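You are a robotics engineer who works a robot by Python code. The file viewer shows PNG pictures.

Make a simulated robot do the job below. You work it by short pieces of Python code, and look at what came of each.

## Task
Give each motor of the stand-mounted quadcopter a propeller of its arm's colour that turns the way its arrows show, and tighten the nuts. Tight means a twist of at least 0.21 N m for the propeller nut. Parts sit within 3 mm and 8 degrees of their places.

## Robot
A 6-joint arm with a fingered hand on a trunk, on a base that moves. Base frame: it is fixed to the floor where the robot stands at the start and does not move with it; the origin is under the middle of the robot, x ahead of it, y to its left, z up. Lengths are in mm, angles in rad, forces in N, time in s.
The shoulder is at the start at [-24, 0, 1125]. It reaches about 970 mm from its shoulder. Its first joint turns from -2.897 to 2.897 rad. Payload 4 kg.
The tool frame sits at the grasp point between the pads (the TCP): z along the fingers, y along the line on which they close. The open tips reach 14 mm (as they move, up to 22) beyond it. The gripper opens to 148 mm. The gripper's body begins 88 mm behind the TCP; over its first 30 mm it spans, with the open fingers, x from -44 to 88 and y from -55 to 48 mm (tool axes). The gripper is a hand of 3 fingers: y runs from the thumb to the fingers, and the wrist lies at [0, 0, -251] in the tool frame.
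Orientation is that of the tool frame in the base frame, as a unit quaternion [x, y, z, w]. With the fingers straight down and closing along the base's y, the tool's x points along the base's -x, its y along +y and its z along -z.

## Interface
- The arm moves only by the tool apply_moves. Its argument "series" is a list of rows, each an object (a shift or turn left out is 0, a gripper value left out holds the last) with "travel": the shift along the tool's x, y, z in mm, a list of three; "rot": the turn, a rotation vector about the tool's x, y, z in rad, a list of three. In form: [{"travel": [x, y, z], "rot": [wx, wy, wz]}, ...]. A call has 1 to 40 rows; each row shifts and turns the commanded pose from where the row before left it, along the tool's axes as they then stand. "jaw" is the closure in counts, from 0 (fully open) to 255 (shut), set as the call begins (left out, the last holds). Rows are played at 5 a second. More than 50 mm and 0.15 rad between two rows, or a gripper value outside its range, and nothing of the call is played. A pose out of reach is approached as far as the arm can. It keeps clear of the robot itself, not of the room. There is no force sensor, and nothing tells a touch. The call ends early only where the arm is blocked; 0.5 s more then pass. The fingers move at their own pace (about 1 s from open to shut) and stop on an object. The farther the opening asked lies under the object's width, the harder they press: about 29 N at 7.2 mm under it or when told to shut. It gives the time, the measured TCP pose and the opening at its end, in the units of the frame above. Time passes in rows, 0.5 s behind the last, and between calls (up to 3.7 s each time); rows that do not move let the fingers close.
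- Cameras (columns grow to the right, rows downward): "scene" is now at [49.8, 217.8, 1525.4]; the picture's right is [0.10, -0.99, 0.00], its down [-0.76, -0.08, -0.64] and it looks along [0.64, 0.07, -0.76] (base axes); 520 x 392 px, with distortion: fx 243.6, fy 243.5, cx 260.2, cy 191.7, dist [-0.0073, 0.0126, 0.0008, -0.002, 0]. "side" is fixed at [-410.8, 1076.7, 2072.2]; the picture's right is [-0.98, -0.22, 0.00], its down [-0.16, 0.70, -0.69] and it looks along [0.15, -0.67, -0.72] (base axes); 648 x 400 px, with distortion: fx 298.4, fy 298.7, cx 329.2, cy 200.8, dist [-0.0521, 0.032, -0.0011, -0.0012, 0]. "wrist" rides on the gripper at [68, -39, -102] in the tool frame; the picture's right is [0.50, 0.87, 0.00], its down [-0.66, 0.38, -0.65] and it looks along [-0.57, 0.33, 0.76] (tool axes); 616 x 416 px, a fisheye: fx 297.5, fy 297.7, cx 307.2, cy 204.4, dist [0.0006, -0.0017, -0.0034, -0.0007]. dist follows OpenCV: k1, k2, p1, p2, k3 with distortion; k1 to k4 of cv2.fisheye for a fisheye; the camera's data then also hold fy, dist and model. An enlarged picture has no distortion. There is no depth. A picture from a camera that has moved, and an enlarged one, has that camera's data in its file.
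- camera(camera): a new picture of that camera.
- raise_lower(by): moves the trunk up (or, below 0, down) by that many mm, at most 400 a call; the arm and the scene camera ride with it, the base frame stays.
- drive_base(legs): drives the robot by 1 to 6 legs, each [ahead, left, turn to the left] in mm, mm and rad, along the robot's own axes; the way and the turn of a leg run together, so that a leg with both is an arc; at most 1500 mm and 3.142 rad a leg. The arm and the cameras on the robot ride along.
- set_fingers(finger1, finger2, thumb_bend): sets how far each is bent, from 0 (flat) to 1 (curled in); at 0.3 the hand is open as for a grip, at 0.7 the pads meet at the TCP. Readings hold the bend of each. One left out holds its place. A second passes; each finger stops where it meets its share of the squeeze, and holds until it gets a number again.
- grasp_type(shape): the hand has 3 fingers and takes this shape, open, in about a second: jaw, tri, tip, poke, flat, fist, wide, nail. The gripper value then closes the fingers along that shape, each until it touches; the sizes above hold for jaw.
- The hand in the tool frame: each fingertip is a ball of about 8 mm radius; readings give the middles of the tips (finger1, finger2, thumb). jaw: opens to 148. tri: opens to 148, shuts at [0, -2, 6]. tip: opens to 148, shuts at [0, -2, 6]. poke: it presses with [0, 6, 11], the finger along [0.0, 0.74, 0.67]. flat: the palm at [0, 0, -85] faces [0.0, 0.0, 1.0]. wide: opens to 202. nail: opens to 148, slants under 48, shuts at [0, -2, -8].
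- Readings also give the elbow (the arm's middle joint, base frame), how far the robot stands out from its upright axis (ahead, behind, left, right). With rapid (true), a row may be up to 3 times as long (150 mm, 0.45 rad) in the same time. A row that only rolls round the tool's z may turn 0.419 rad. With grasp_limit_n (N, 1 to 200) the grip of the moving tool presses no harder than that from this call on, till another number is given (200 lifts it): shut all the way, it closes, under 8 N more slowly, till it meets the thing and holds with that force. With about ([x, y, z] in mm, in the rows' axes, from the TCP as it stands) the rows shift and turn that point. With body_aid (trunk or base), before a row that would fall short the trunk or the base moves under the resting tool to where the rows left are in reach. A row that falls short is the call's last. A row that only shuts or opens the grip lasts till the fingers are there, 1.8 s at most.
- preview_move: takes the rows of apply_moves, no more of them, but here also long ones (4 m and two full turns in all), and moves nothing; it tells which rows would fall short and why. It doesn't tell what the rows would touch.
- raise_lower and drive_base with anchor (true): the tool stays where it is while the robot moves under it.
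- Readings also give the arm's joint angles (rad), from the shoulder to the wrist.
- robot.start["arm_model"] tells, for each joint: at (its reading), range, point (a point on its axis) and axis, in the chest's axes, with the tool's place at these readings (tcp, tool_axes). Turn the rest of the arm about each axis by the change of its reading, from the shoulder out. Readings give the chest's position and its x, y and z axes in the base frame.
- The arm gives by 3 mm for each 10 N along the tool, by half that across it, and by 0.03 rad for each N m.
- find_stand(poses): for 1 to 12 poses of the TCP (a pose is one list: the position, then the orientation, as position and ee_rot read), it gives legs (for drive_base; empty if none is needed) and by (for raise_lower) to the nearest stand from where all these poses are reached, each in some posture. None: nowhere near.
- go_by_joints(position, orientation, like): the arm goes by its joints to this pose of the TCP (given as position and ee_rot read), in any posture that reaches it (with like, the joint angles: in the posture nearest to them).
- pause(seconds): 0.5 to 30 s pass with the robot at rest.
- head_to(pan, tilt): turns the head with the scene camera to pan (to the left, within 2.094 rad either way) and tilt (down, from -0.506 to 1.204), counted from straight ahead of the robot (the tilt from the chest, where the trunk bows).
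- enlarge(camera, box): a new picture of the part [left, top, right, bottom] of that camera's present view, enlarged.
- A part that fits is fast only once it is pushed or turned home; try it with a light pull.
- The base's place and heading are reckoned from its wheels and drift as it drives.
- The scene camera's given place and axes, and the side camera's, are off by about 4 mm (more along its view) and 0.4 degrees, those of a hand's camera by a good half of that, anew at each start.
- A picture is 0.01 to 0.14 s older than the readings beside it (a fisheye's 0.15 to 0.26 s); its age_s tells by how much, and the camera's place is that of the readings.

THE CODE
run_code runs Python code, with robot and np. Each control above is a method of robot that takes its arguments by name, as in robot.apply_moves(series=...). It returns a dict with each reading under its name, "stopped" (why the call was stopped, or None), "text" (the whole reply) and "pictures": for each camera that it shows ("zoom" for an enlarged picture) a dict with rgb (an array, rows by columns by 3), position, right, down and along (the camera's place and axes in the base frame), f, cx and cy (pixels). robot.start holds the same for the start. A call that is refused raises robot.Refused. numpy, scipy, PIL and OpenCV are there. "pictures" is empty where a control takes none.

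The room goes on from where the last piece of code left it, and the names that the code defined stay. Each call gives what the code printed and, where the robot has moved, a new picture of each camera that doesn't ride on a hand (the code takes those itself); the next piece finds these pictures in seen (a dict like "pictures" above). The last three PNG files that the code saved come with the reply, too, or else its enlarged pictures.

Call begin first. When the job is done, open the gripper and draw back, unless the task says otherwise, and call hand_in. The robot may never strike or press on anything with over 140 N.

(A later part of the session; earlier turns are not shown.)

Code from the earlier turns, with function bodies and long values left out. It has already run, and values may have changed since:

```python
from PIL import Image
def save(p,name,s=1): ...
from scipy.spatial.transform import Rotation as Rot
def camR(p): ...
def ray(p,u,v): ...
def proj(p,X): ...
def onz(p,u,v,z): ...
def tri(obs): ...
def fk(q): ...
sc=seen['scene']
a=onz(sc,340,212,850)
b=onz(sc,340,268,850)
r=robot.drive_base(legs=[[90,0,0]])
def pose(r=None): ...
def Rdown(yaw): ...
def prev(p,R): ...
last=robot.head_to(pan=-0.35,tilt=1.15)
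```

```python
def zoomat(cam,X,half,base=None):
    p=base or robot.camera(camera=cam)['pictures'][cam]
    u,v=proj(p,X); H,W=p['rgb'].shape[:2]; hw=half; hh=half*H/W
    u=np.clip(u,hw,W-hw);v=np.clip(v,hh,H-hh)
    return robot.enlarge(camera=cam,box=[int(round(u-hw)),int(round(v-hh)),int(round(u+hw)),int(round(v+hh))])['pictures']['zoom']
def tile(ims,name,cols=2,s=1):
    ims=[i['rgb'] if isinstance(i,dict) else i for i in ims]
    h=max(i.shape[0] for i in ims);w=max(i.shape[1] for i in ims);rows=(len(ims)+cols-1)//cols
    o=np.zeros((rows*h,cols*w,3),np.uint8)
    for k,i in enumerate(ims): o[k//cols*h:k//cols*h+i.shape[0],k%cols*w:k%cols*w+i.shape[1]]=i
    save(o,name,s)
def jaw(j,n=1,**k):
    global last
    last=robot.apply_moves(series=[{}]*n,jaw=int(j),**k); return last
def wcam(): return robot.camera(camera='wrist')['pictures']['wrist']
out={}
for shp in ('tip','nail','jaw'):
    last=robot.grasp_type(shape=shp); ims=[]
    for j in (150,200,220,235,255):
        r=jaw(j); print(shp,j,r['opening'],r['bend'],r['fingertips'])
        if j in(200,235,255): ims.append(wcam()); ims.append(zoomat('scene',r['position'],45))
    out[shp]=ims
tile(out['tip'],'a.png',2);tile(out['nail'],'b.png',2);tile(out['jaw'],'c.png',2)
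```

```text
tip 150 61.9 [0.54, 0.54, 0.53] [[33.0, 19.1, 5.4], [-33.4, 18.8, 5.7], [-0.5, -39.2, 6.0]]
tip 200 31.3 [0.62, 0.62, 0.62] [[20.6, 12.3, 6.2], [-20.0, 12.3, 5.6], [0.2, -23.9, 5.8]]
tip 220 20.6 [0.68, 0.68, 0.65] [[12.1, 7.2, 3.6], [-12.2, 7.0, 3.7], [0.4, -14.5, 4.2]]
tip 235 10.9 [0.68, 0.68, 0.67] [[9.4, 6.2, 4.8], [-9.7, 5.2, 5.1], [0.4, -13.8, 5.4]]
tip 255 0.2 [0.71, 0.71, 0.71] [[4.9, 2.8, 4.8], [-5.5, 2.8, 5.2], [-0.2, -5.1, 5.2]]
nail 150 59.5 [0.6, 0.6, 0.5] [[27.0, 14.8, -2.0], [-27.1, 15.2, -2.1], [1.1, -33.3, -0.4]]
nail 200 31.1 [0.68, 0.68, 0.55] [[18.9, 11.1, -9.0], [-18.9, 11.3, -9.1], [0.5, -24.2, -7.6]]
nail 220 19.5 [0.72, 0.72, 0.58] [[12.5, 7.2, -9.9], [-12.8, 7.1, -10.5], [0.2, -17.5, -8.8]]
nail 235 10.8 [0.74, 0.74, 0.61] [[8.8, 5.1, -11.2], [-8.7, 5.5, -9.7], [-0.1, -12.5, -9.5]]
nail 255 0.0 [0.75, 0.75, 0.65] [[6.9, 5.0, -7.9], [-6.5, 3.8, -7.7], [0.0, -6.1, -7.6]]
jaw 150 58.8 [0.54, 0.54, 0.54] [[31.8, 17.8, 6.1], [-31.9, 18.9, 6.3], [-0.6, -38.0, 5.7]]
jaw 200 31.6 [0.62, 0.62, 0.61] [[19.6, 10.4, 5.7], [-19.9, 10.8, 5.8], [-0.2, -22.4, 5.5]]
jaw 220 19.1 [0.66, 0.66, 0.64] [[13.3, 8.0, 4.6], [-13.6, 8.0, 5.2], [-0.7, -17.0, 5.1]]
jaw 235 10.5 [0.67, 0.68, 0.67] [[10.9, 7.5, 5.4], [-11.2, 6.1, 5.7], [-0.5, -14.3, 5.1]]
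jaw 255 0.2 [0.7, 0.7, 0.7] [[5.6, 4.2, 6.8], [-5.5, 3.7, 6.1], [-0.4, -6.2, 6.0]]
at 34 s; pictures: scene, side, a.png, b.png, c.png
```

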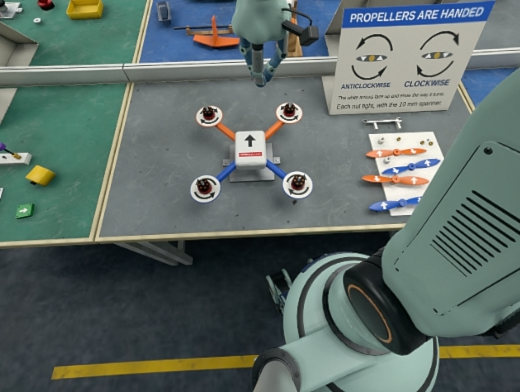

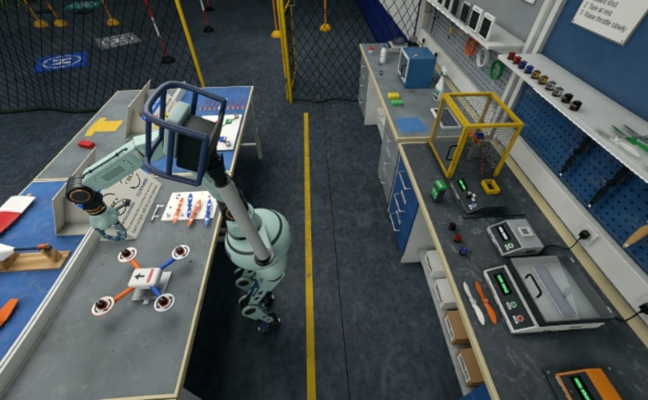

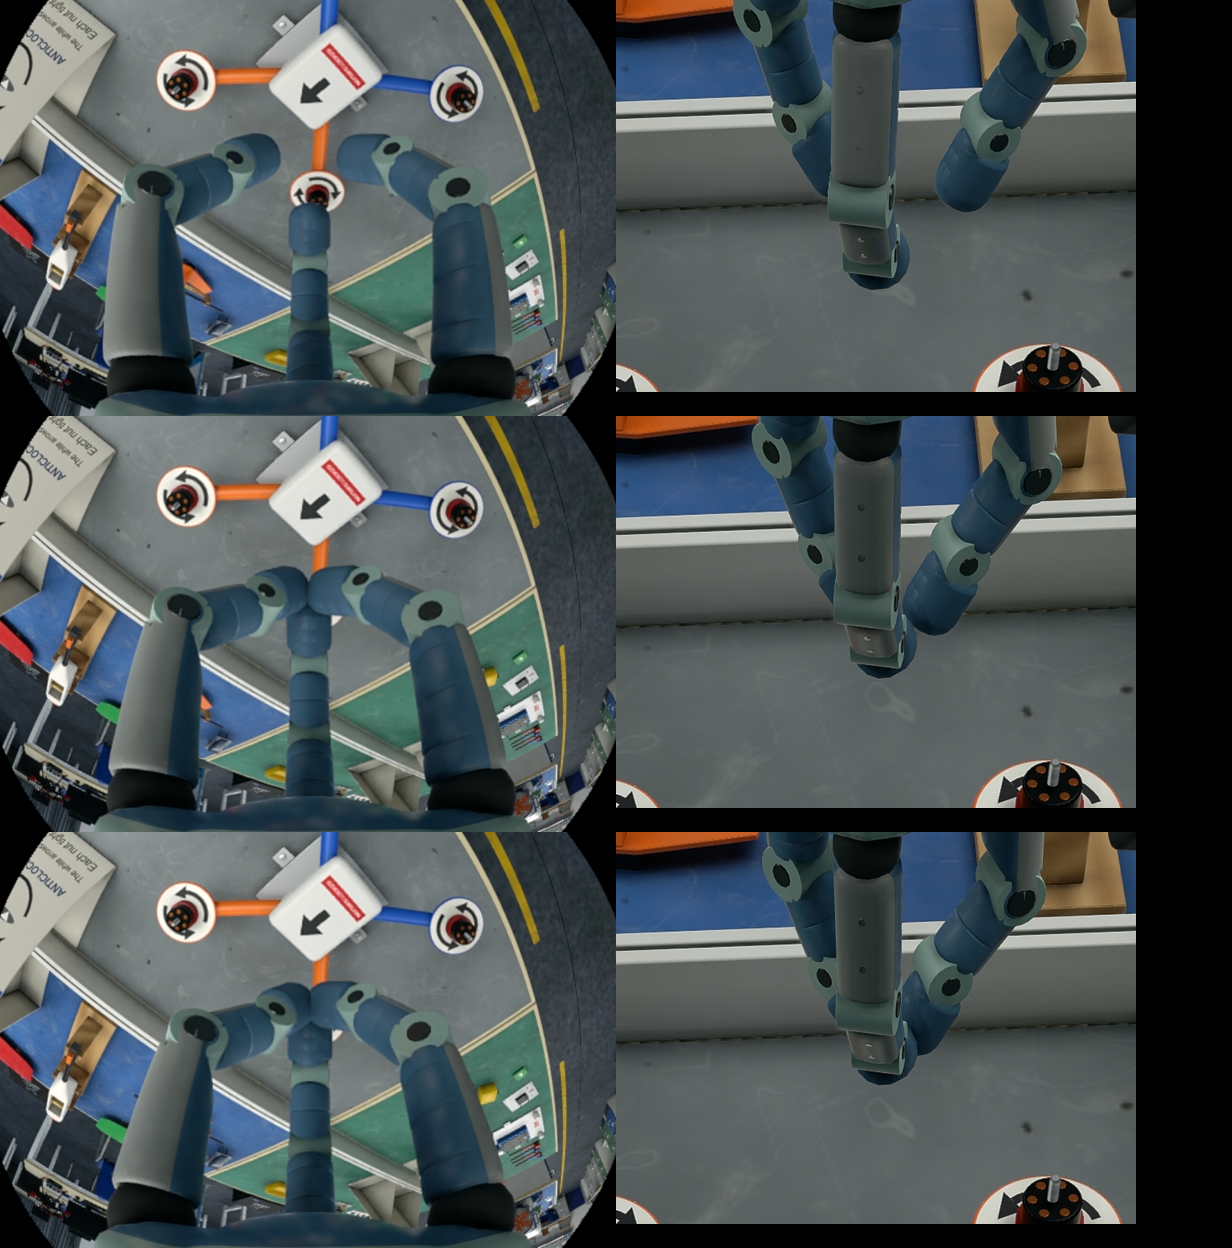

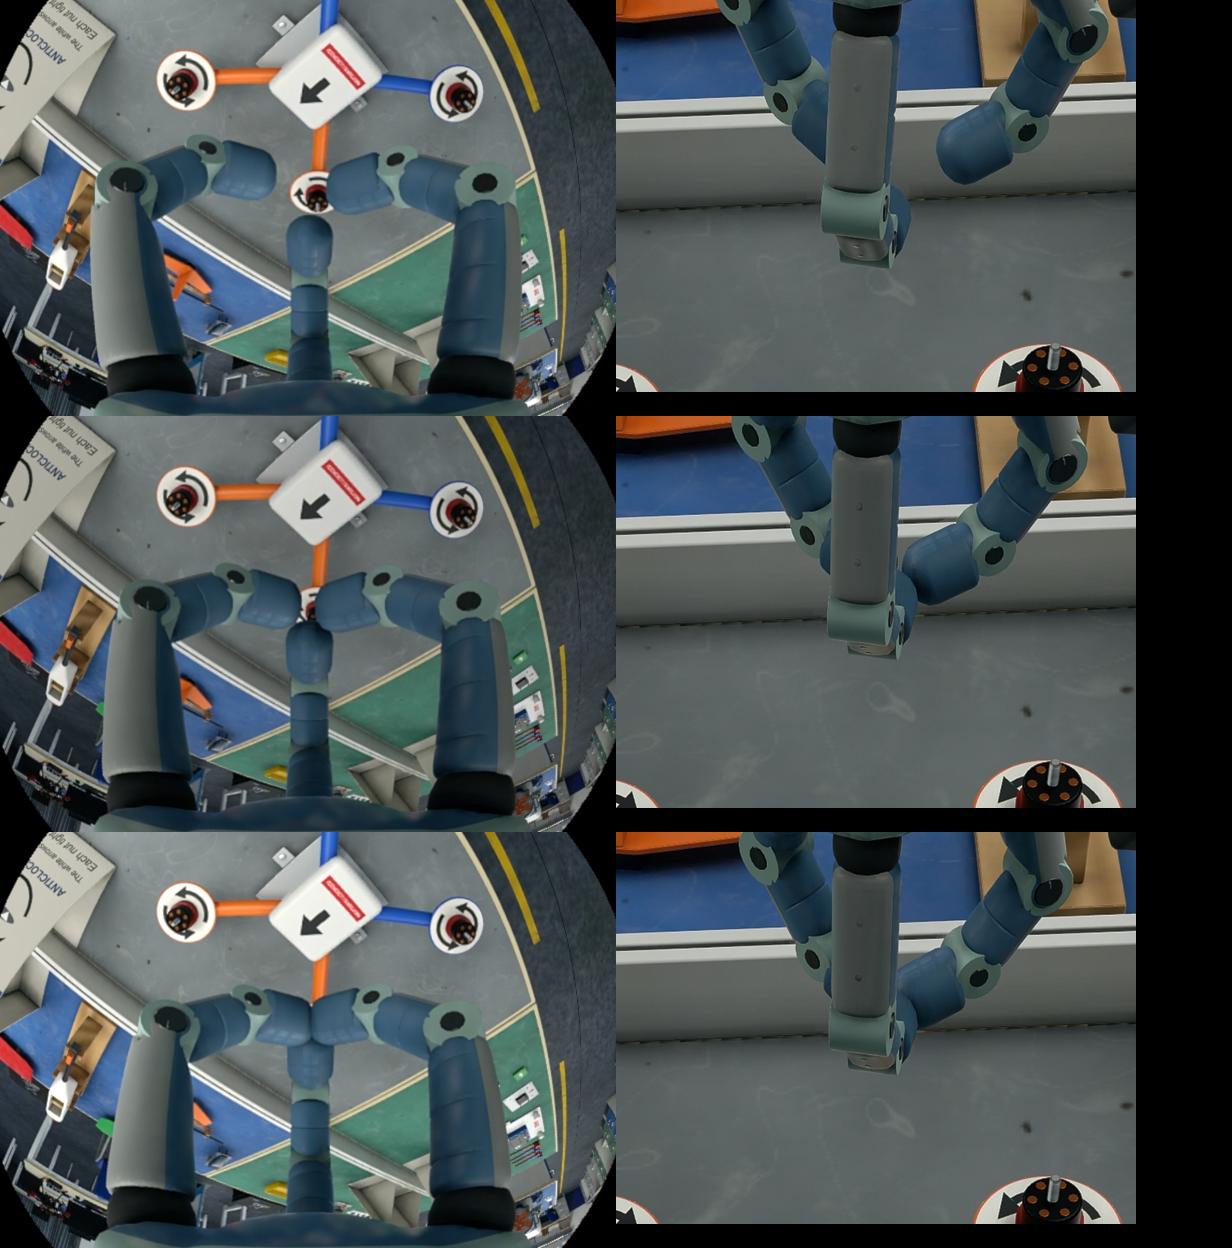

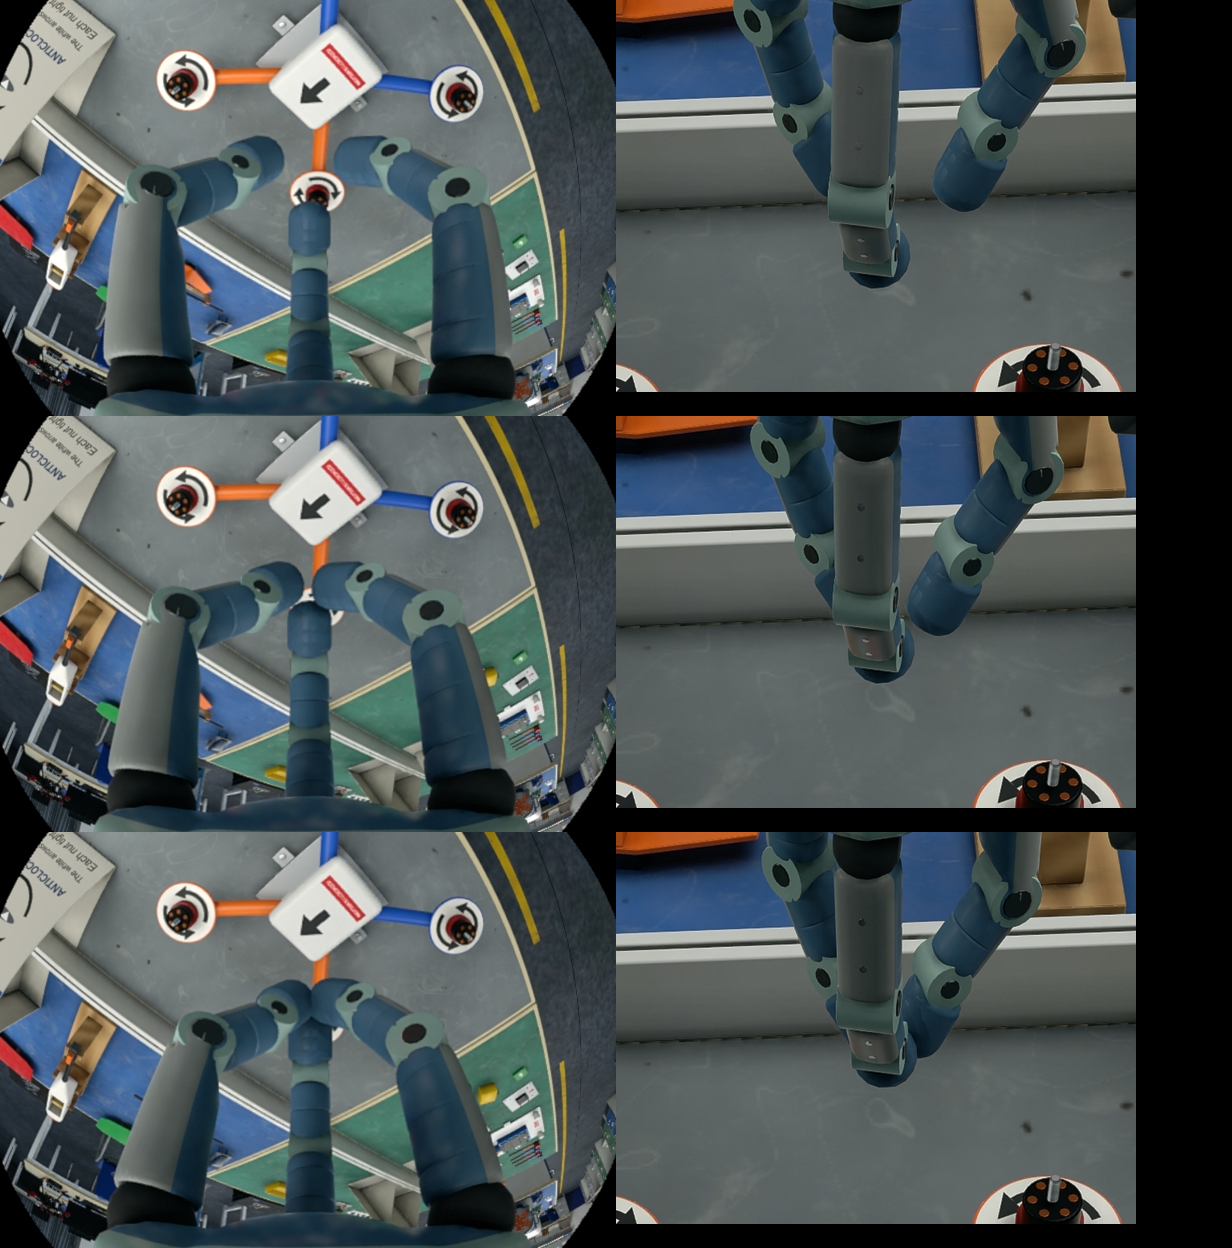

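```python
last=jaw(0)
class C: pass
cmd=C(); cmd.p,cmd.R=pose(); cmd.yaw=0.573
def yaw_of(R,near=0):
    y=R.apply([0,1,0]); a=np.arctan2(y[1],y[0])-np.pi/2
    return a+2*np.pi*np.round((near-a)/(2*np.pi))
def rows_for(path,p0,R0):
    rows=[]
    for p,R in path:
        rows.append({'travel':[float(x) for x in R0.inv().apply(p-p0)],'rot':[float(x) for x in (R0.inv()*R).as_rotvec()]}); p0,R0=p,R
    return rows
def play(path,**k):
    global last
    for i in range(0,len(path),40):
        seg=path[i:i+40]
        last=robot.apply_moves(series=rows_for(seg,cmd.p,cmd.R),**k)
        if last['stopped']:
            print('STOPPED',last['text']); cmd.p,cmd.R=pose(); cmd.yaw=yaw_of(cmd.R,cmd.yaw); raise RuntimeError('stopped')
        cmd.p,cmd.R=np.array(seg[-1][0],float),seg[-1][1]
        for _,R in seg: cmd.yaw=yaw_of(R,cmd.yaw)
    return last
def mk(yaw,tilt=(0,0)): return Rot.from_rotvec([tilt[0],tilt[1],0])*Rdown(yaw)
def curtilt(): return (cmd.R*Rdown(cmd.yaw).inv()).as_rotvec()[:2]
def go(p=None,yaw=None,tilt=None,step=30,rstep=0.14,**k):
    p=cmd.p.copy() if p is None else np.array(p,float); yaw=cmd.yaw if yaw is None else yaw
    t0=curtilt(); t1=t0 if tilt is None else np.array(tilt,float)
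    n=int(max(1,np.ceil(np.linalg.norm(p-cmd.p)/step),np.ceil(np.hypot(yaw-cmd.yaw,np.linalg.norm(t1-t0))/rstep)))
    y0=cmd.yaw
    r=play([(cmd.p+(p-cmd.p)*i/n,mk(y0+(yaw-y0)*i/n,t0+(t1-t0)*i/n)) for i in range(1,n+1)],**k); cmd.yaw=yaw
    return r
def err():
    p,R=pose(); return p-cmd.p,(R*cmd.R.inv()).as_rotvec()*1000
def st(): 
    e=err(); print('p',np.array(last['position']),'yaw %.3f'%cmd.yaw,'err',e[0],'mrad',e[1].round(1),'open',last['opening'],'q6',last['joint angles'][6],'chest z',last['chest position'][2])
views=[]
def snap():
    w=wcam(); w['tcp']=pose(); w['q']=last['joint angles']; w['cmd']=(cmd.p.copy(),cmd.R); views.append(w); return w
for p,y in [([540,600,1100],0.57),([480,560,1070],0.0),([580,660,1070],-0.8),([520,680,1080],-1.6),([560,540,1090],-2.4),([500,600,1060],-3.2)]:
    go(p,y,tilt=(0,0)); robot.pause(seconds=0.5); st(); snap()
tile(views,'a.png',2)
```

```text
p [ 537.6  599.2 1099.7] yaw 0.570 err [-2.4 -0.8 -0.3] mrad [-1.9 -0.6  2. ] open 147.6 q6 -1.374 chest z 1129.7
p [ 478.6  559.4 1070. ] yaw 0.000 err [-1.4 -0.6  0. ] mrad [ 4. -2.  4.] open 147.6 q6 -0.768 chest z 1129.7
p [ 580.1  660.6 1068.4] yaw -0.800 err [ 0.1  0.6 -1.6] mrad [-1.8  0.8  0.7] open 147.6 q6 0.031 chest z 1129.7
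p [ 520.6  680.2 1079.2] yaw -1.600 err [ 0.6  0.2 -0.8] mrad [1.4 1.4 3.7] open 147.6 q6 0.956 chest z 1129.7
p [ 561.6  538.4 1088.7] yaw -2.400 err [ 1.6 -1.6 -1.3] mrad [ 0.7 -1.9 -2.5] open 147.6 q6 1.443 chest z 1129.7
p [ 499.2  600.1 1059.6] yaw -3.200 err [-0.8  0.1 -0.4] mrad [-3.8  6.1  2.4] open 147.6 q6 2.47 chest z 1129.7
at 48 s; pictures: scene, side, a.png
```

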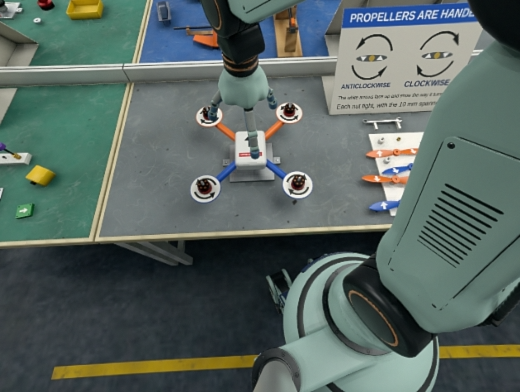

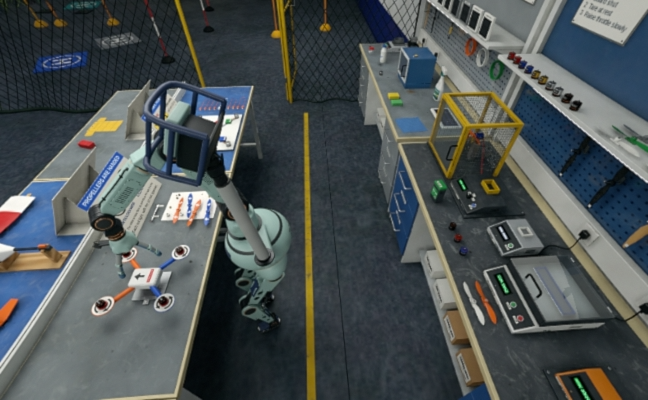

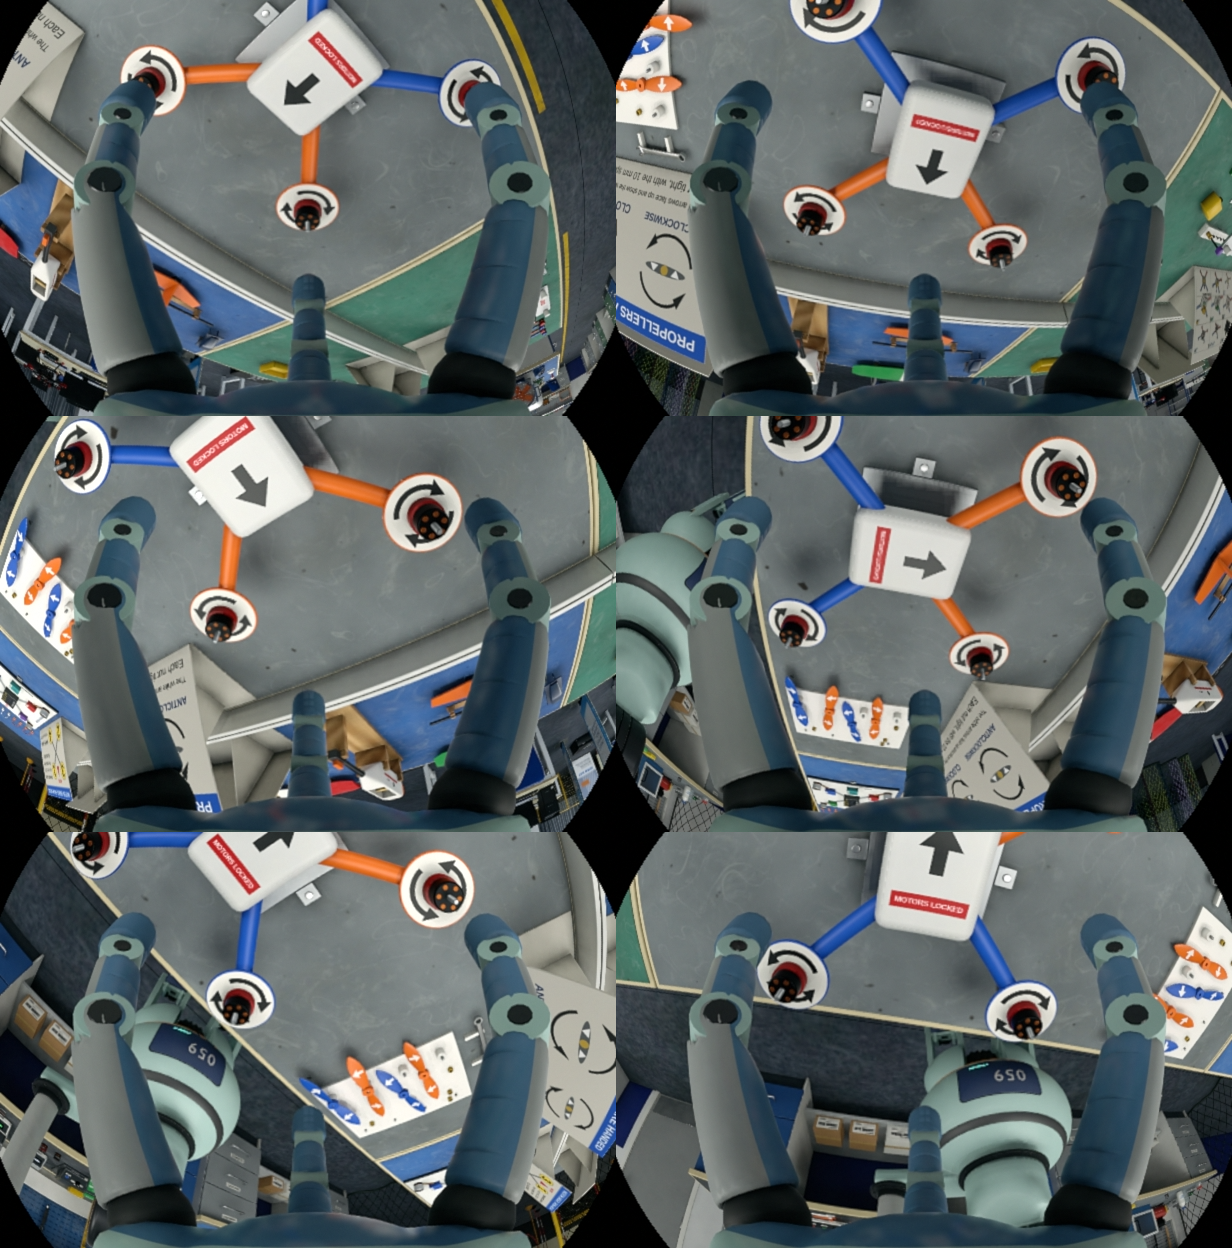

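```python
ob={'FL':[(0,306,218),(1,387,263),(2,435,112),(3,458,72)],'FR':[(1,189,225),(2,215,217),(3,367,254),(4,450,66)],'RR':[(2,62,46),(3,171,218),(4,234,185),(5,416,199)],'RL':[(4,82,18),(5,161,163)]}
S1={}
for k,o in ob.items():
    S1[k],e=tri([(views[i],u,v) for i,u,v in o]);print(k,S1[k],e)
w=views[-1]
za=zoomat('wrist',S1['RR']-[0,0,10],52,w);zb=zoomat('wrist',S1['RL']-[0,0,10],52,w)
print({k:v for k,v in za.items() if k!='rgb'})
tile([za,zb],'a.png')
for i in range(3):
    last=robot.pause(seconds=0.5); st()
```

```text
FL [624.83 763.59 931.71] [6.58 4.09 0.71 3.71]
FR [696.18 518.39 927.06] [0.79 3.73 2.69 1.49]
RR [443.29 440.68 916.93] [0.88 3.24 2.84 4.37]
RL [395.37 690.34 950.5 ] [3.31 3.31]
{'position': array([ 570.7,  636.1, 1159.4]), 'right': array([ 0.45, -0.89,  0.  ]), 'down': array([-0.67, -0.34,  0.66]), 'along': array([-0.59, -0.3 , -0.75]), 'f': 1516.8, 'cx': -261.8, 'cy': 378.3, 'age_s': 0.187}
p [ 499.3  600.2 1059.5] yaw -3.200 err [-0.7  0.2 -0.5] mrad [-3.8  6.1  2.4] open 147.6 q6 2.468 chest z 1129.7
p [ 499.3  600.2 1059.5] yaw -3.200 err [-0.7  0.2 -0.5] mrad [-3.8  6.1  2.4] open 147.6 q6 2.468 chest z 1129.7
p [ 499.3  600.2 1059.5] yaw -3.200 err [-0.7  0.2 -0.5] mrad [-3.8  6.1  2.4] open 147.6 q6 2.468 chest z 1129.7
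at 50 s; pictures: scene, side, a.png
```

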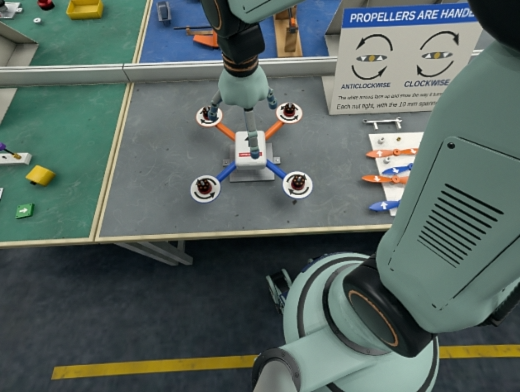

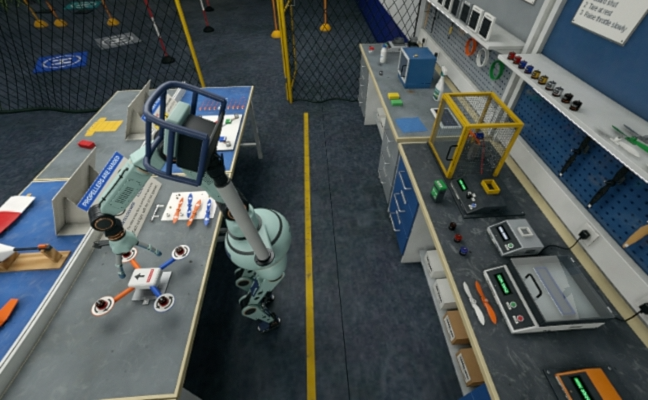

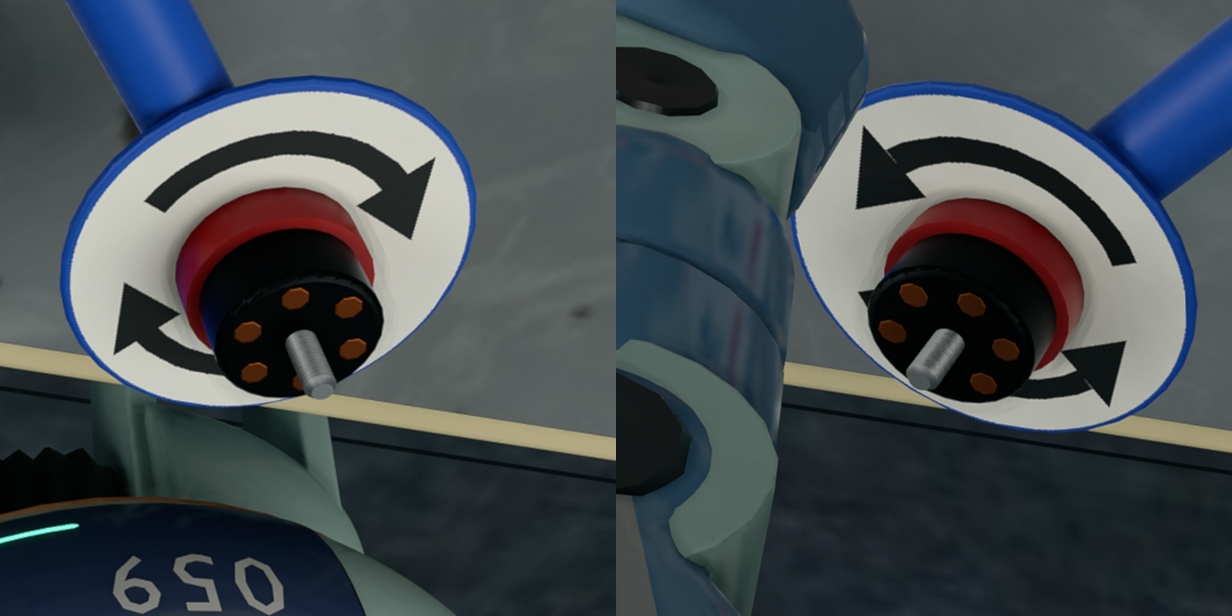

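```python
from scipy import ndimage as ndi
from scipy.optimize import least_squares
def wz(X,half,w):
    u,v=proj(w,X)
    if not(20<u<596 and 12<v<404): return None
    half=int(half); u=int(round(np.clip(u,half,616-half))); v=int(round(np.clip(v,half,416-half)))
    z=robot.enlarge(camera='wrist',box=[u-half,v-half,u+half,v+half])['pictures']['zoom']
    for k in ('tcp','q','cmd'): z[k]=w.get(k)
    return z
def dots(z,dist):
    im=z['rgb'].astype(float); R,G,B=im[...,0],im[...,1],im[...,2]
    m=(R>60)&(R>1.45*G)&(G>1.15*B)&(G>0.3*R)
    m=ndi.binary_opening(m); lab,n=ndi.label(m); o=[]
    a0=np.pi*(2.3*z['f']/dist)**2
    for i in range(1,n+1):
        b=lab==i; a=b.sum()
        if not(0.3*a0<a<2*a0): continue
        ring=ndi.binary_dilation(b,iterations=6)&~ndi.binary_dilation(b,iterations=3)
        if (im[ring].max(1)<60).mean()<0.9: continue
        yy,xx=np.nonzero(b)
        if xx.min()<2 or yy.min()<2 or xx.max()>b.shape[1]-3 or yy.max()>b.shape[0]-3: continue
        o.append((xx.mean(),yy.mean(),a/a0))
    return o
S1={'FL':np.array([625,762,925.]),'FR':np.array([696,518,925.]),'RR':np.array([450,444,925.]),'RL':np.array([380,690,925.])}
cal=[]
def calview():
    robot.pause(seconds=0.5); w=snap(); rec={'w':w,'z':{}}
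    for k,X in S1.items():
        c=camR(w)@(X-w['position'])
        if c[2]<0.55*np.linalg.norm(c): continue
        z=wz(X-[0,0,8],45,w)
        if z is None: continue
        d=dots(z,np.linalg.norm(c))
        if len(d)>=3: rec['z'][k]=(z,d)
    cal.append(rec); print({k:len(v[1]) for k,v in rec['z'].items()},end=' '); st()
calview()
for p,y,t in [([470,520,1020],-3.0,(0,0)),([580,560,1060],-2.3,(0.1,0)),([470,660,1090],-1.6,(0,0)),([520,640,1040],-1.2,(0,-0.15)),([560,640,1080],-0.8,(0,0)),([470,560,1050],-0.2,(-0.1,0.1)),([470,520,1080],0.55,(0,0)),([560,620,1020],0.6,(0,0)),([560,560,1060],1.3,(0,0))]:
    go(p,y,tilt=t); calview()
```

```text
{'RR': 5} p [ 499.3  600.2 1059.5] yaw -3.200 err [-0.7  0.2 -0.5] mrad [-3.8  6.1  2.4] open 147.6 q6 2.468 chest z 1129.7
{'RR': 5} p [ 470.4  517.5 1018. ] yaw -3.000 err [ 0.4 -2.5 -2. ] mrad [-2.1  1.9  0.6] open 147.6 q6 2.166 chest z 1129.7
{'FR': 5, 'RR': 4} p [ 579.6  561.  1059.5] yaw -2.300 err [-0.4  1.  -0.5] mrad [-6.7  2.1  2.5] open 147.6 q6 1.243 chest z 1129.7
{'FR': 4, 'RR': 5} p [ 469.3  662.4 1090.9] yaw -1.600 err [-0.7  2.4  0.9] mrad [-1.4  4.3  0.9] open 147.6 q6 1.033 chest z 1129.7
{'FR': 5} p [ 520.6  640.1 1038.4] yaw -1.200 err [ 0.6  0.1 -1.6] mrad [-2.9  4.  -0.1] open 147.6 q6 0.681 chest z 1129.7
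{'FL': 5, 'FR': 5} p [ 559.7  639.8 1077.7] yaw -0.800 err [-0.3 -0.2 -2.3] mrad [-3.7  1.6  0.7] open 147.6 q6 0.03 chest z 1129.7
{'FL': 5, 'FR': 5} p [ 470.3  559.  1050.2] yaw -0.200 err [ 0.3 -1.   0.2] mrad [5.7 0.3 5. ] open 147.6 q6 -0.553 chest z 1129.7
{'FL': 3, 'FR': 3, 'RL': 4} p [ 468.8  519.7 1079.8] yaw 0.550 err [-1.2 -0.3 -0.2] mrad [ 4.9 -2.8  5. ] open 147.6 q6 -1.389 chest z 1129.7
{'FL': 5} p [ 559.3  622.2 1019.7] yaw 0.600 err [-0.7  2.2 -0.3] mrad [-0.5  8.2  1.1] open 147.6 q6 -1.401 chest z 1129.7
{'FL': 5, 'RL': 4} p [ 559.5  561.2 1060.8] yaw 1.300 err [-0.5  1.2  0.8] mrad [6.  2.  2.6] open 147.6 q6 -2.215 chest z 1129.7
at 67 s; pictures: scene, side, 178_zoom.png, 179_zoom.png, 180_zoom.png
```

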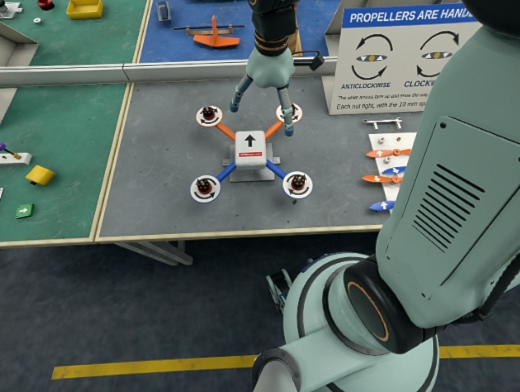

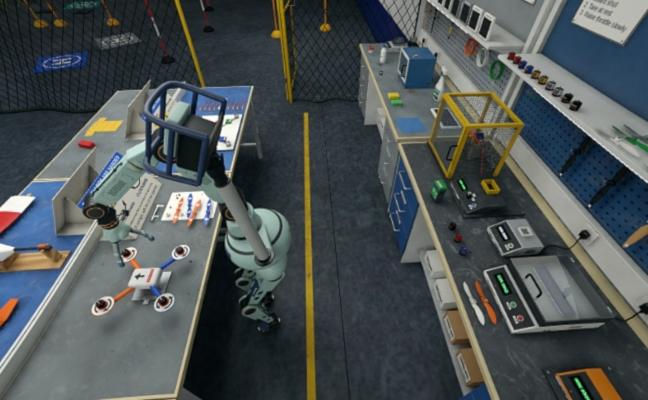

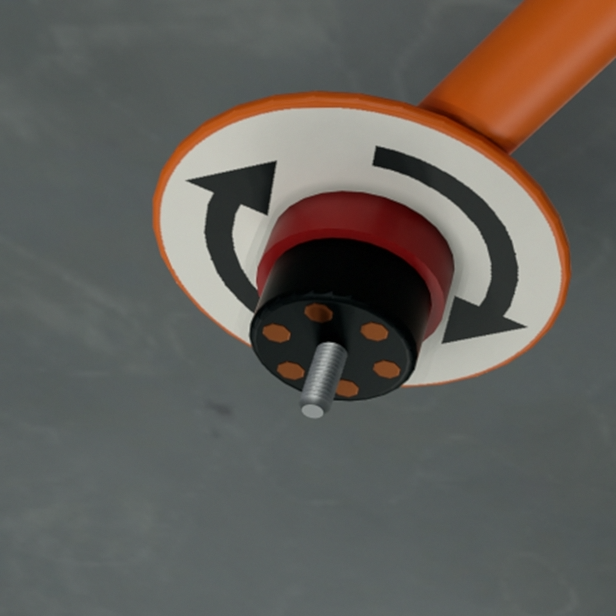

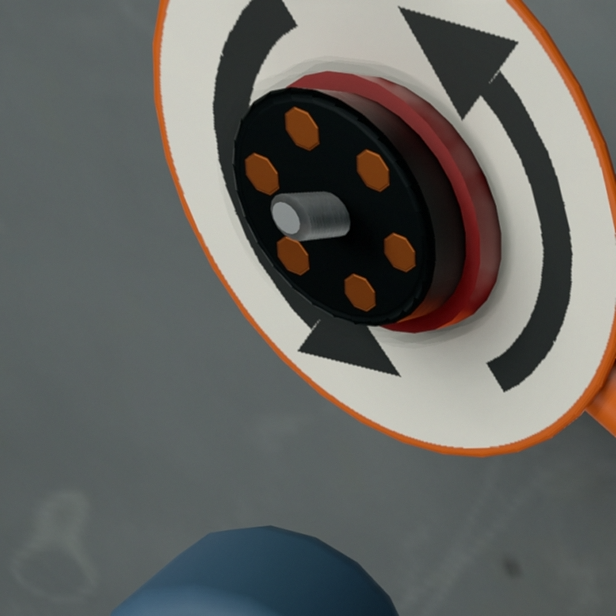

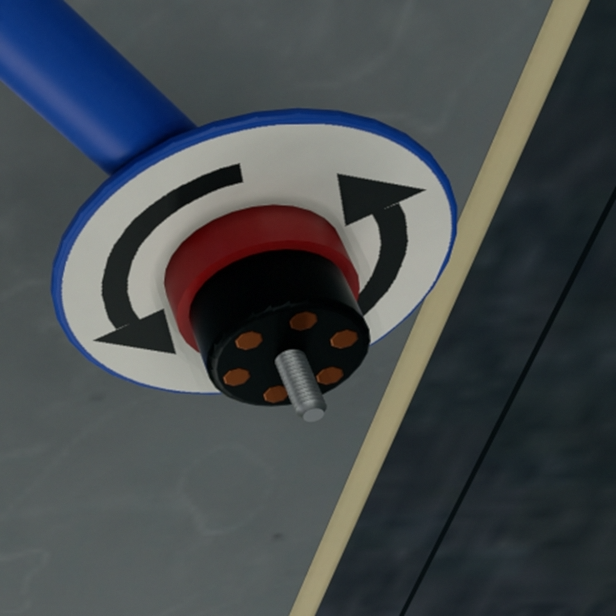

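```python
def tiny(): Image.new('RGB',(8,8)).save('t.png')
names=list(S1)
def corr(p,he,dv=None):
    q=dict(p); Rc=camR(p).T; pos=np.array(p['position'])+Rc@he[:3]; Rc=Rc@Rot.from_rotvec(he[3:6]).as_matrix()
    if dv is not None:
        t=p['tcp'][0]; D=Rot.from_rotvec(dv[3:]).as_matrix(); pos=t+D@(pos-t)+dv[:3]; Rc=D@Rc
    q['position']=pos;q['right'],q['down'],q['along']=Rc.T; return q
def ringfit(z,d,z0,rad=None):
    Pp=np.array([onz(z,u,v,z0)[:2] for u,v,_ in d]); A=np.c_[2*Pp,np.ones(len(Pp))]; s=np.linalg.lstsq(A,(Pp**2).sum(1),rcond=None)[0]
    c=s[:2]; ang=np.arctan2(*(Pp-c).T[::-1]); return c,np.sqrt(s[2]+c@c),np.angle(np.exp(6j*ang).mean())/6,ang
obs=[];ph={}
for i,rec in enumerate(cal):
    for k,(z,d) in rec['z'].items():
        c,r_,p_,ang=ringfit(z,d,912); ph.setdefault(k,p_)
        print(i,k,c,round(r_,2),round(p_,3))
        for (u,v,_),a in zip(d,ang): obs.append((i,k,z,u,v,int(np.round((a-ph[k])/(np.pi/3)))))
def res(x,st_=0.5,sr=0.002,raw=False):
    he=x[:6];M=x[6:18].reshape(4,3);phs=x[18:22];rad=x[22];dv=x[23:].reshape(-1,6);o=[];cache={}
    for i,k,z,u,v,j in obs:
        if (i,k) not in cache: cache[(i,k)]=corr(z,he,dv[i])
        m=names.index(k);a=phs[m]+j*np.pi/3
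        o+=list(proj(cache[(i,k)],M[m]+rad*np.array([np.cos(a),np.sin(a),0]))-[u,v])
    if raw: return np.array(o)
    return np.r_[np.array(o)/0.7,(dv/[st_,st_,st_,sr,sr,sr]).ravel(),he/[3,3,3,.006,.006,.006]]
x0=np.r_[np.zeros(6),np.array([S1[k]-[0,0,13] for k in names]).ravel(),[ph[k] for k in names],11,np.zeros(6*len(cal))]
s=least_squares(res,x0,loss='soft_l1',x_scale='jac');x=s.x
cov=np.linalg.inv(s.jac.T@s.jac);sd=np.sqrt(np.diag(cov))
print('he',x[:3],x[3:6]*1000,'sd',sd[:3],sd[3:6]*1000);print(x[6:18].reshape(4,3),sd[6:18],x[18:23]);print(x[23:].reshape(-1,6)*[1,1,1,1000,1000,1000]);print(res(x,raw=True).std())
tiny()
```

```text
0 RR [441.72 436.92] 11.87 -0.251
1 RR [443.22 440.63] 12.1 -0.251
2 FR [702.04 513.44] 11.83 -0.251
2 RR [441.06 440.5 ] 11.87 -0.253
3 FR [712.24 506.62] 11.75 -0.249
3 RR [452.53 433.97] 11.72 -0.249
4 FR [716.09 506.76] 12.01 -0.251
5 FL [634.22 772.87] 11.8 -0.25
5 FR [707.04 512.74] 11.75 -0.251
6 FL [641.48 784.06] 11.85 -0.254
6 FR [714.44 521.87] 11.83 -0.25
7 FL [637.79 788.89] 11.65 -0.257
7 FR [710.66 527.96] 11.82 -0.25
7 RL [376.72 715.96] 11.82 -0.249
8 FL [631.62 785.62] 12.03 -0.253
9 FL [625.19 784.23] 11.83 -0.243
9 RL [363.73 711.74] 11.81 -0.25
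he [-1.27 -0.38  1.47] [-0.37 -0.83 -2.73] sd [0.69 1.55 1.88] [1.83 2.37 2.9 ]
[[622.91 762.82 930.71]
 [691.25 522.14 930.56]
 [450.62 453.92 930.61]
 [382.15 695.13 930.41]] [0.78 0.97 2.58 0.84 0.64 2.51 0.58 0.62 2.46 0.85 0.99 2.65] [-0.25 -0.25 -0.25 -0.25 10.9 ]
[[-0.17 -0.1   0.13 -0.43  0.44 -0.24]
 [ 0.16  0.13 -0.27  0.47 -0.28  0.12]
 [-0.51 -0.17  0.2  -0.54  1.41  0.03]
 [ 0.25  0.18 -0.14  0.91 -0.47  0.61]
 [ 0.15  0.14  0.02  0.21 -0.23  0.62]
 [ 0.09  0.16  0.11  0.27 -0.33  0.3 ]
 [ 0.   -0.34  0.07 -0.57 -0.28 -0.56]
 [-0.17 -0.11 -0.4  -1.02  1.19 -0.02]
 [-0.03 -0.15 -0.05 -0.23 -0.03  0.04]
 [ 0.1   0.25  0.26  1.2  -0.25 -0.49]]
0.2594362395886072
at 67 s; pictures: t.png
```

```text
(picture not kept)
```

```python
HE=x[:6].copy(); MOT={k:x[6+3*i:9+3*i].copy() for i,k in enumerate(names)}; DPH=x[18:22].mean(); DRAD=x[22]; dvs=x[23:].reshape(-1,6)
def zonaxis(p,u,v,c):
    o,d=ray(p,u,v); t=((c[:2]-o[:2])@d[:2])/(d[:2]@d[:2]); X=o+t*d; return X[2],np.linalg.norm(X[:2]-c[:2])
print(zonaxis(corr(cal[8]['z']['FL'][0],HE,dvs[8]),312,411,MOT['FL']) , zonaxis(corr(cal[9]['z']['FL'][0],HE,dvs[9]),312,411,MOT['FL']),zonaxis(corr(cal[9]['z']['RL'][0],HE,dvs[9]),314,414,MOT['RL']))
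sc=seen['scene']; print([onz(sc,*uv,825) for uv in [(331,115),(448,111)]])
def W(): 
    robot.pause(seconds=0.5); return snap()
go([560,400,1050],0.3); go([600,130,980],0.3); w1=W(); st()
go([640,200,980],-0.9); w2=W(); st()
tile([w1,w2],'a.png',1,1.6)
```

```text
(np.float64(937.9142159432467), np.float64(3.540784579765124)) (np.float64(945.6024307160856), np.float64(0.03406621540585412)) (np.float64(945.1885443599394), np.float64(0.39054131069559467))
[array([796.82, 368.22, 825.  ]), array([909.79, -42.8 , 825.  ])]
p [600.5 130.2 977. ] yaw 0.300 err [ 0.5  0.2 -3. ] mrad [ 3.7  2.6 -0.9] open 147.6 q6 -2.419 chest z 1129.7
p [639.9 199.5 978.8] yaw -0.900 err [-0.1 -0.5 -1.2] mrad [-2.7  3.5  2.2] open 147.6 q6 -1.005 chest z 1129.7
at 75 s; pictures: scene, side, a.png
```

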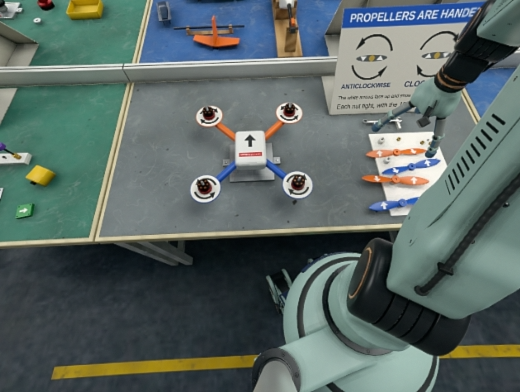

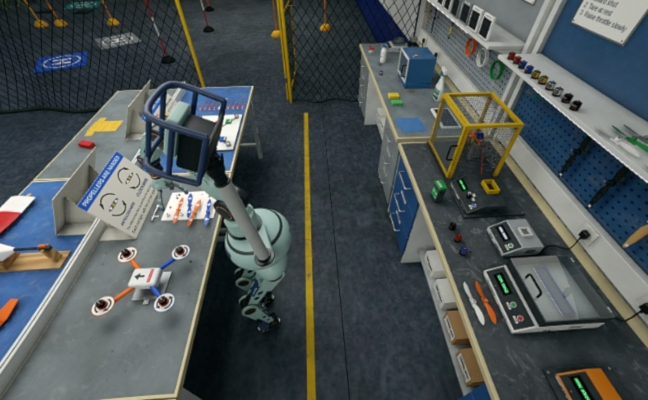

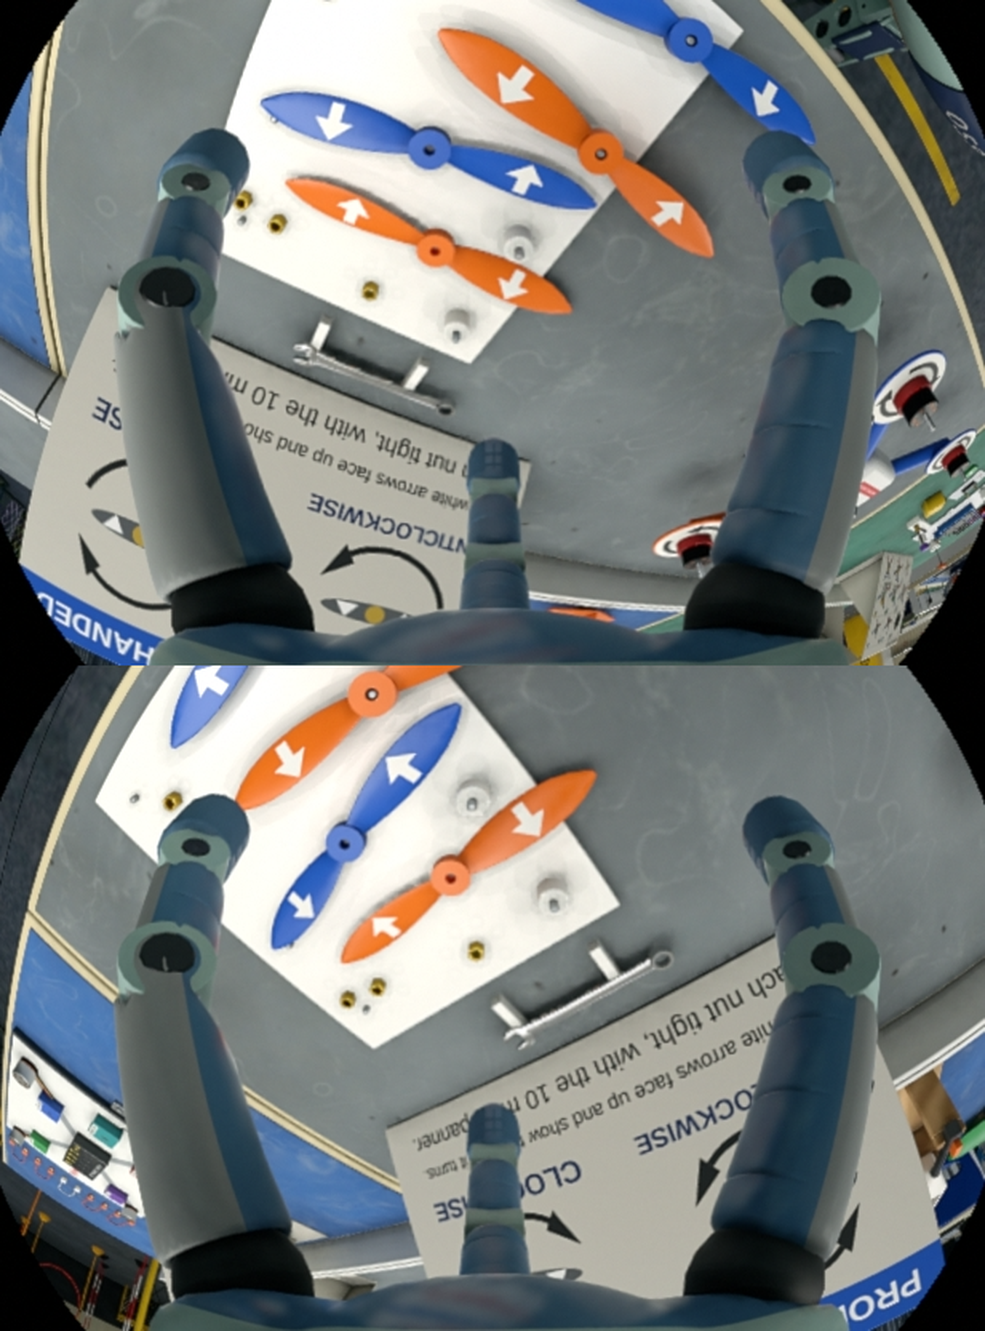

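```python
def cw(p): return corr(p,HE)
pp={'nutA':((371,291),(476,951)),'nutB':((277,224),(377,987)),'nutC':((243,201),(348,999)),'Ocw':((435,251),(451,878)),'Bccw':((429,150),(344,844)),'Occw':((601,154),(372,694)),
'ring':((445,408),(661,961)),'jaw':((302,358),(518,1036)),'brdFL':((473,363),(620,905)),'signL':((530,461),None),'post1':((455,331),(554,902)),'post2':((520,252),(471,803))}
OB={}
for k,(a,b) in pp.items():
    if b is None: continue
    OB[k],e=tri([(cw(w1),a[0]/1.6,a[1]/1.6),(cw(w2),b[0]/1.6,b[1]/1.6-416)]);print(k,OB[k],e)
OB['nutD']=onz(cw(w2),172/1.6,802/1.6-416,OB['nutA'][2]); OB['Bcw']=onz(cw(w1),691/1.6,41/1.6,OB['Occw'][2]); print(OB['nutD'],OB['Bcw'])
print('sign',onz(cw(w1),530/1.6,461/1.6,OB['brdFL'][2]-3),onz(cw(w2),388/1.6,1128/1.6-416,OB['brdFL'][2]-3))
Z2={k:wz(X,h,w2) for k,X,h in [('nutA',OB['nutA'],35),('nutBC',(OB['nutB']+OB['nutC'])/2,35),('Ocw',OB['Ocw'],35),('span',(OB['ring']+OB['jaw'])/2,65)]}
tile(list(Z2.values()),'a.png',2)
```

```text
nutA [728.09 151.75 832.52] [0.31 0.31]
nutB [731.32  76.45 832.39] [0.67 0.67]
nutC [733.96  49.92 831.62] [0.9 0.9]
Ocw [673.59 159.06 835.54] [0.37 0.37]
Bccw [629.69 112.57 835.92] [0.33 0.33]
Occw [562.37 169.03 851.31] [0.01 0.01]
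ring [775.83 263.86 835.55] [0.32 0.32]
jaw [811.12 151.09 836.11] [3.13 3.13]
brdFL [728.01 246.53 829.59] [0.57 0.57]
post1 [707.05 209.19 840.13] [0.34 0.34]
post2 [633.08 188.64 846.5 ] [0.13 0.13]
[552.83  24.27 832.52] [490.7  148.97 851.31]
sign [783.09 381.19 826.59] [894.62 -12.   826.59]
at 75 s; pictures: a.png
```

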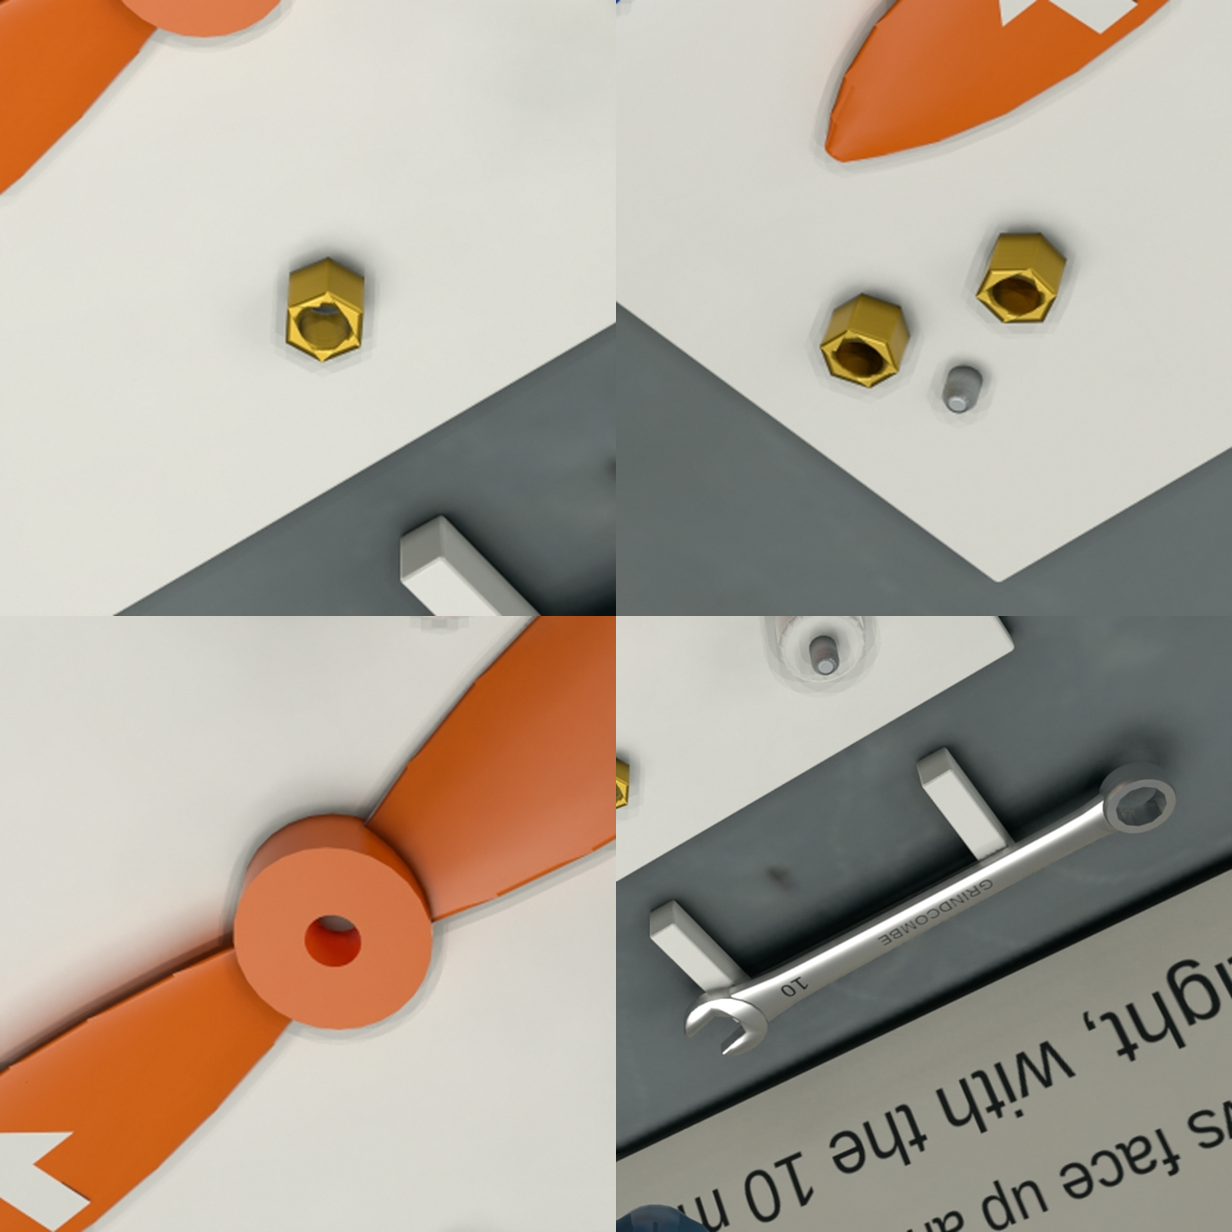

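```python
go([690,130,930],0.2); w3=W(); st()
Z3={k:wz(X,h,w3) for k,X,h in [('nutA',OB['nutA'],35),('nutBC',(OB['nutB']+OB['nutC'])/2,35),('Ocw',OB['Ocw'],35),('span',(OB['ring']+OB['jaw'])/2,85)]}
Z3['ring']=wz(OB['ring'],30,w3)
tile([Z3[k] for k in ('nutA','ring','Ocw','span')],'a.png',2)
```

```text
p [689.3 130.  930.3] yaw 0.200 err [-0.7  0.   0.3] mrad [ 1.2  8.2 -1.7] open 147.6 q6 -2.22 chest z 1129.7
at 78 s; pictures: scene, side, a.png
```

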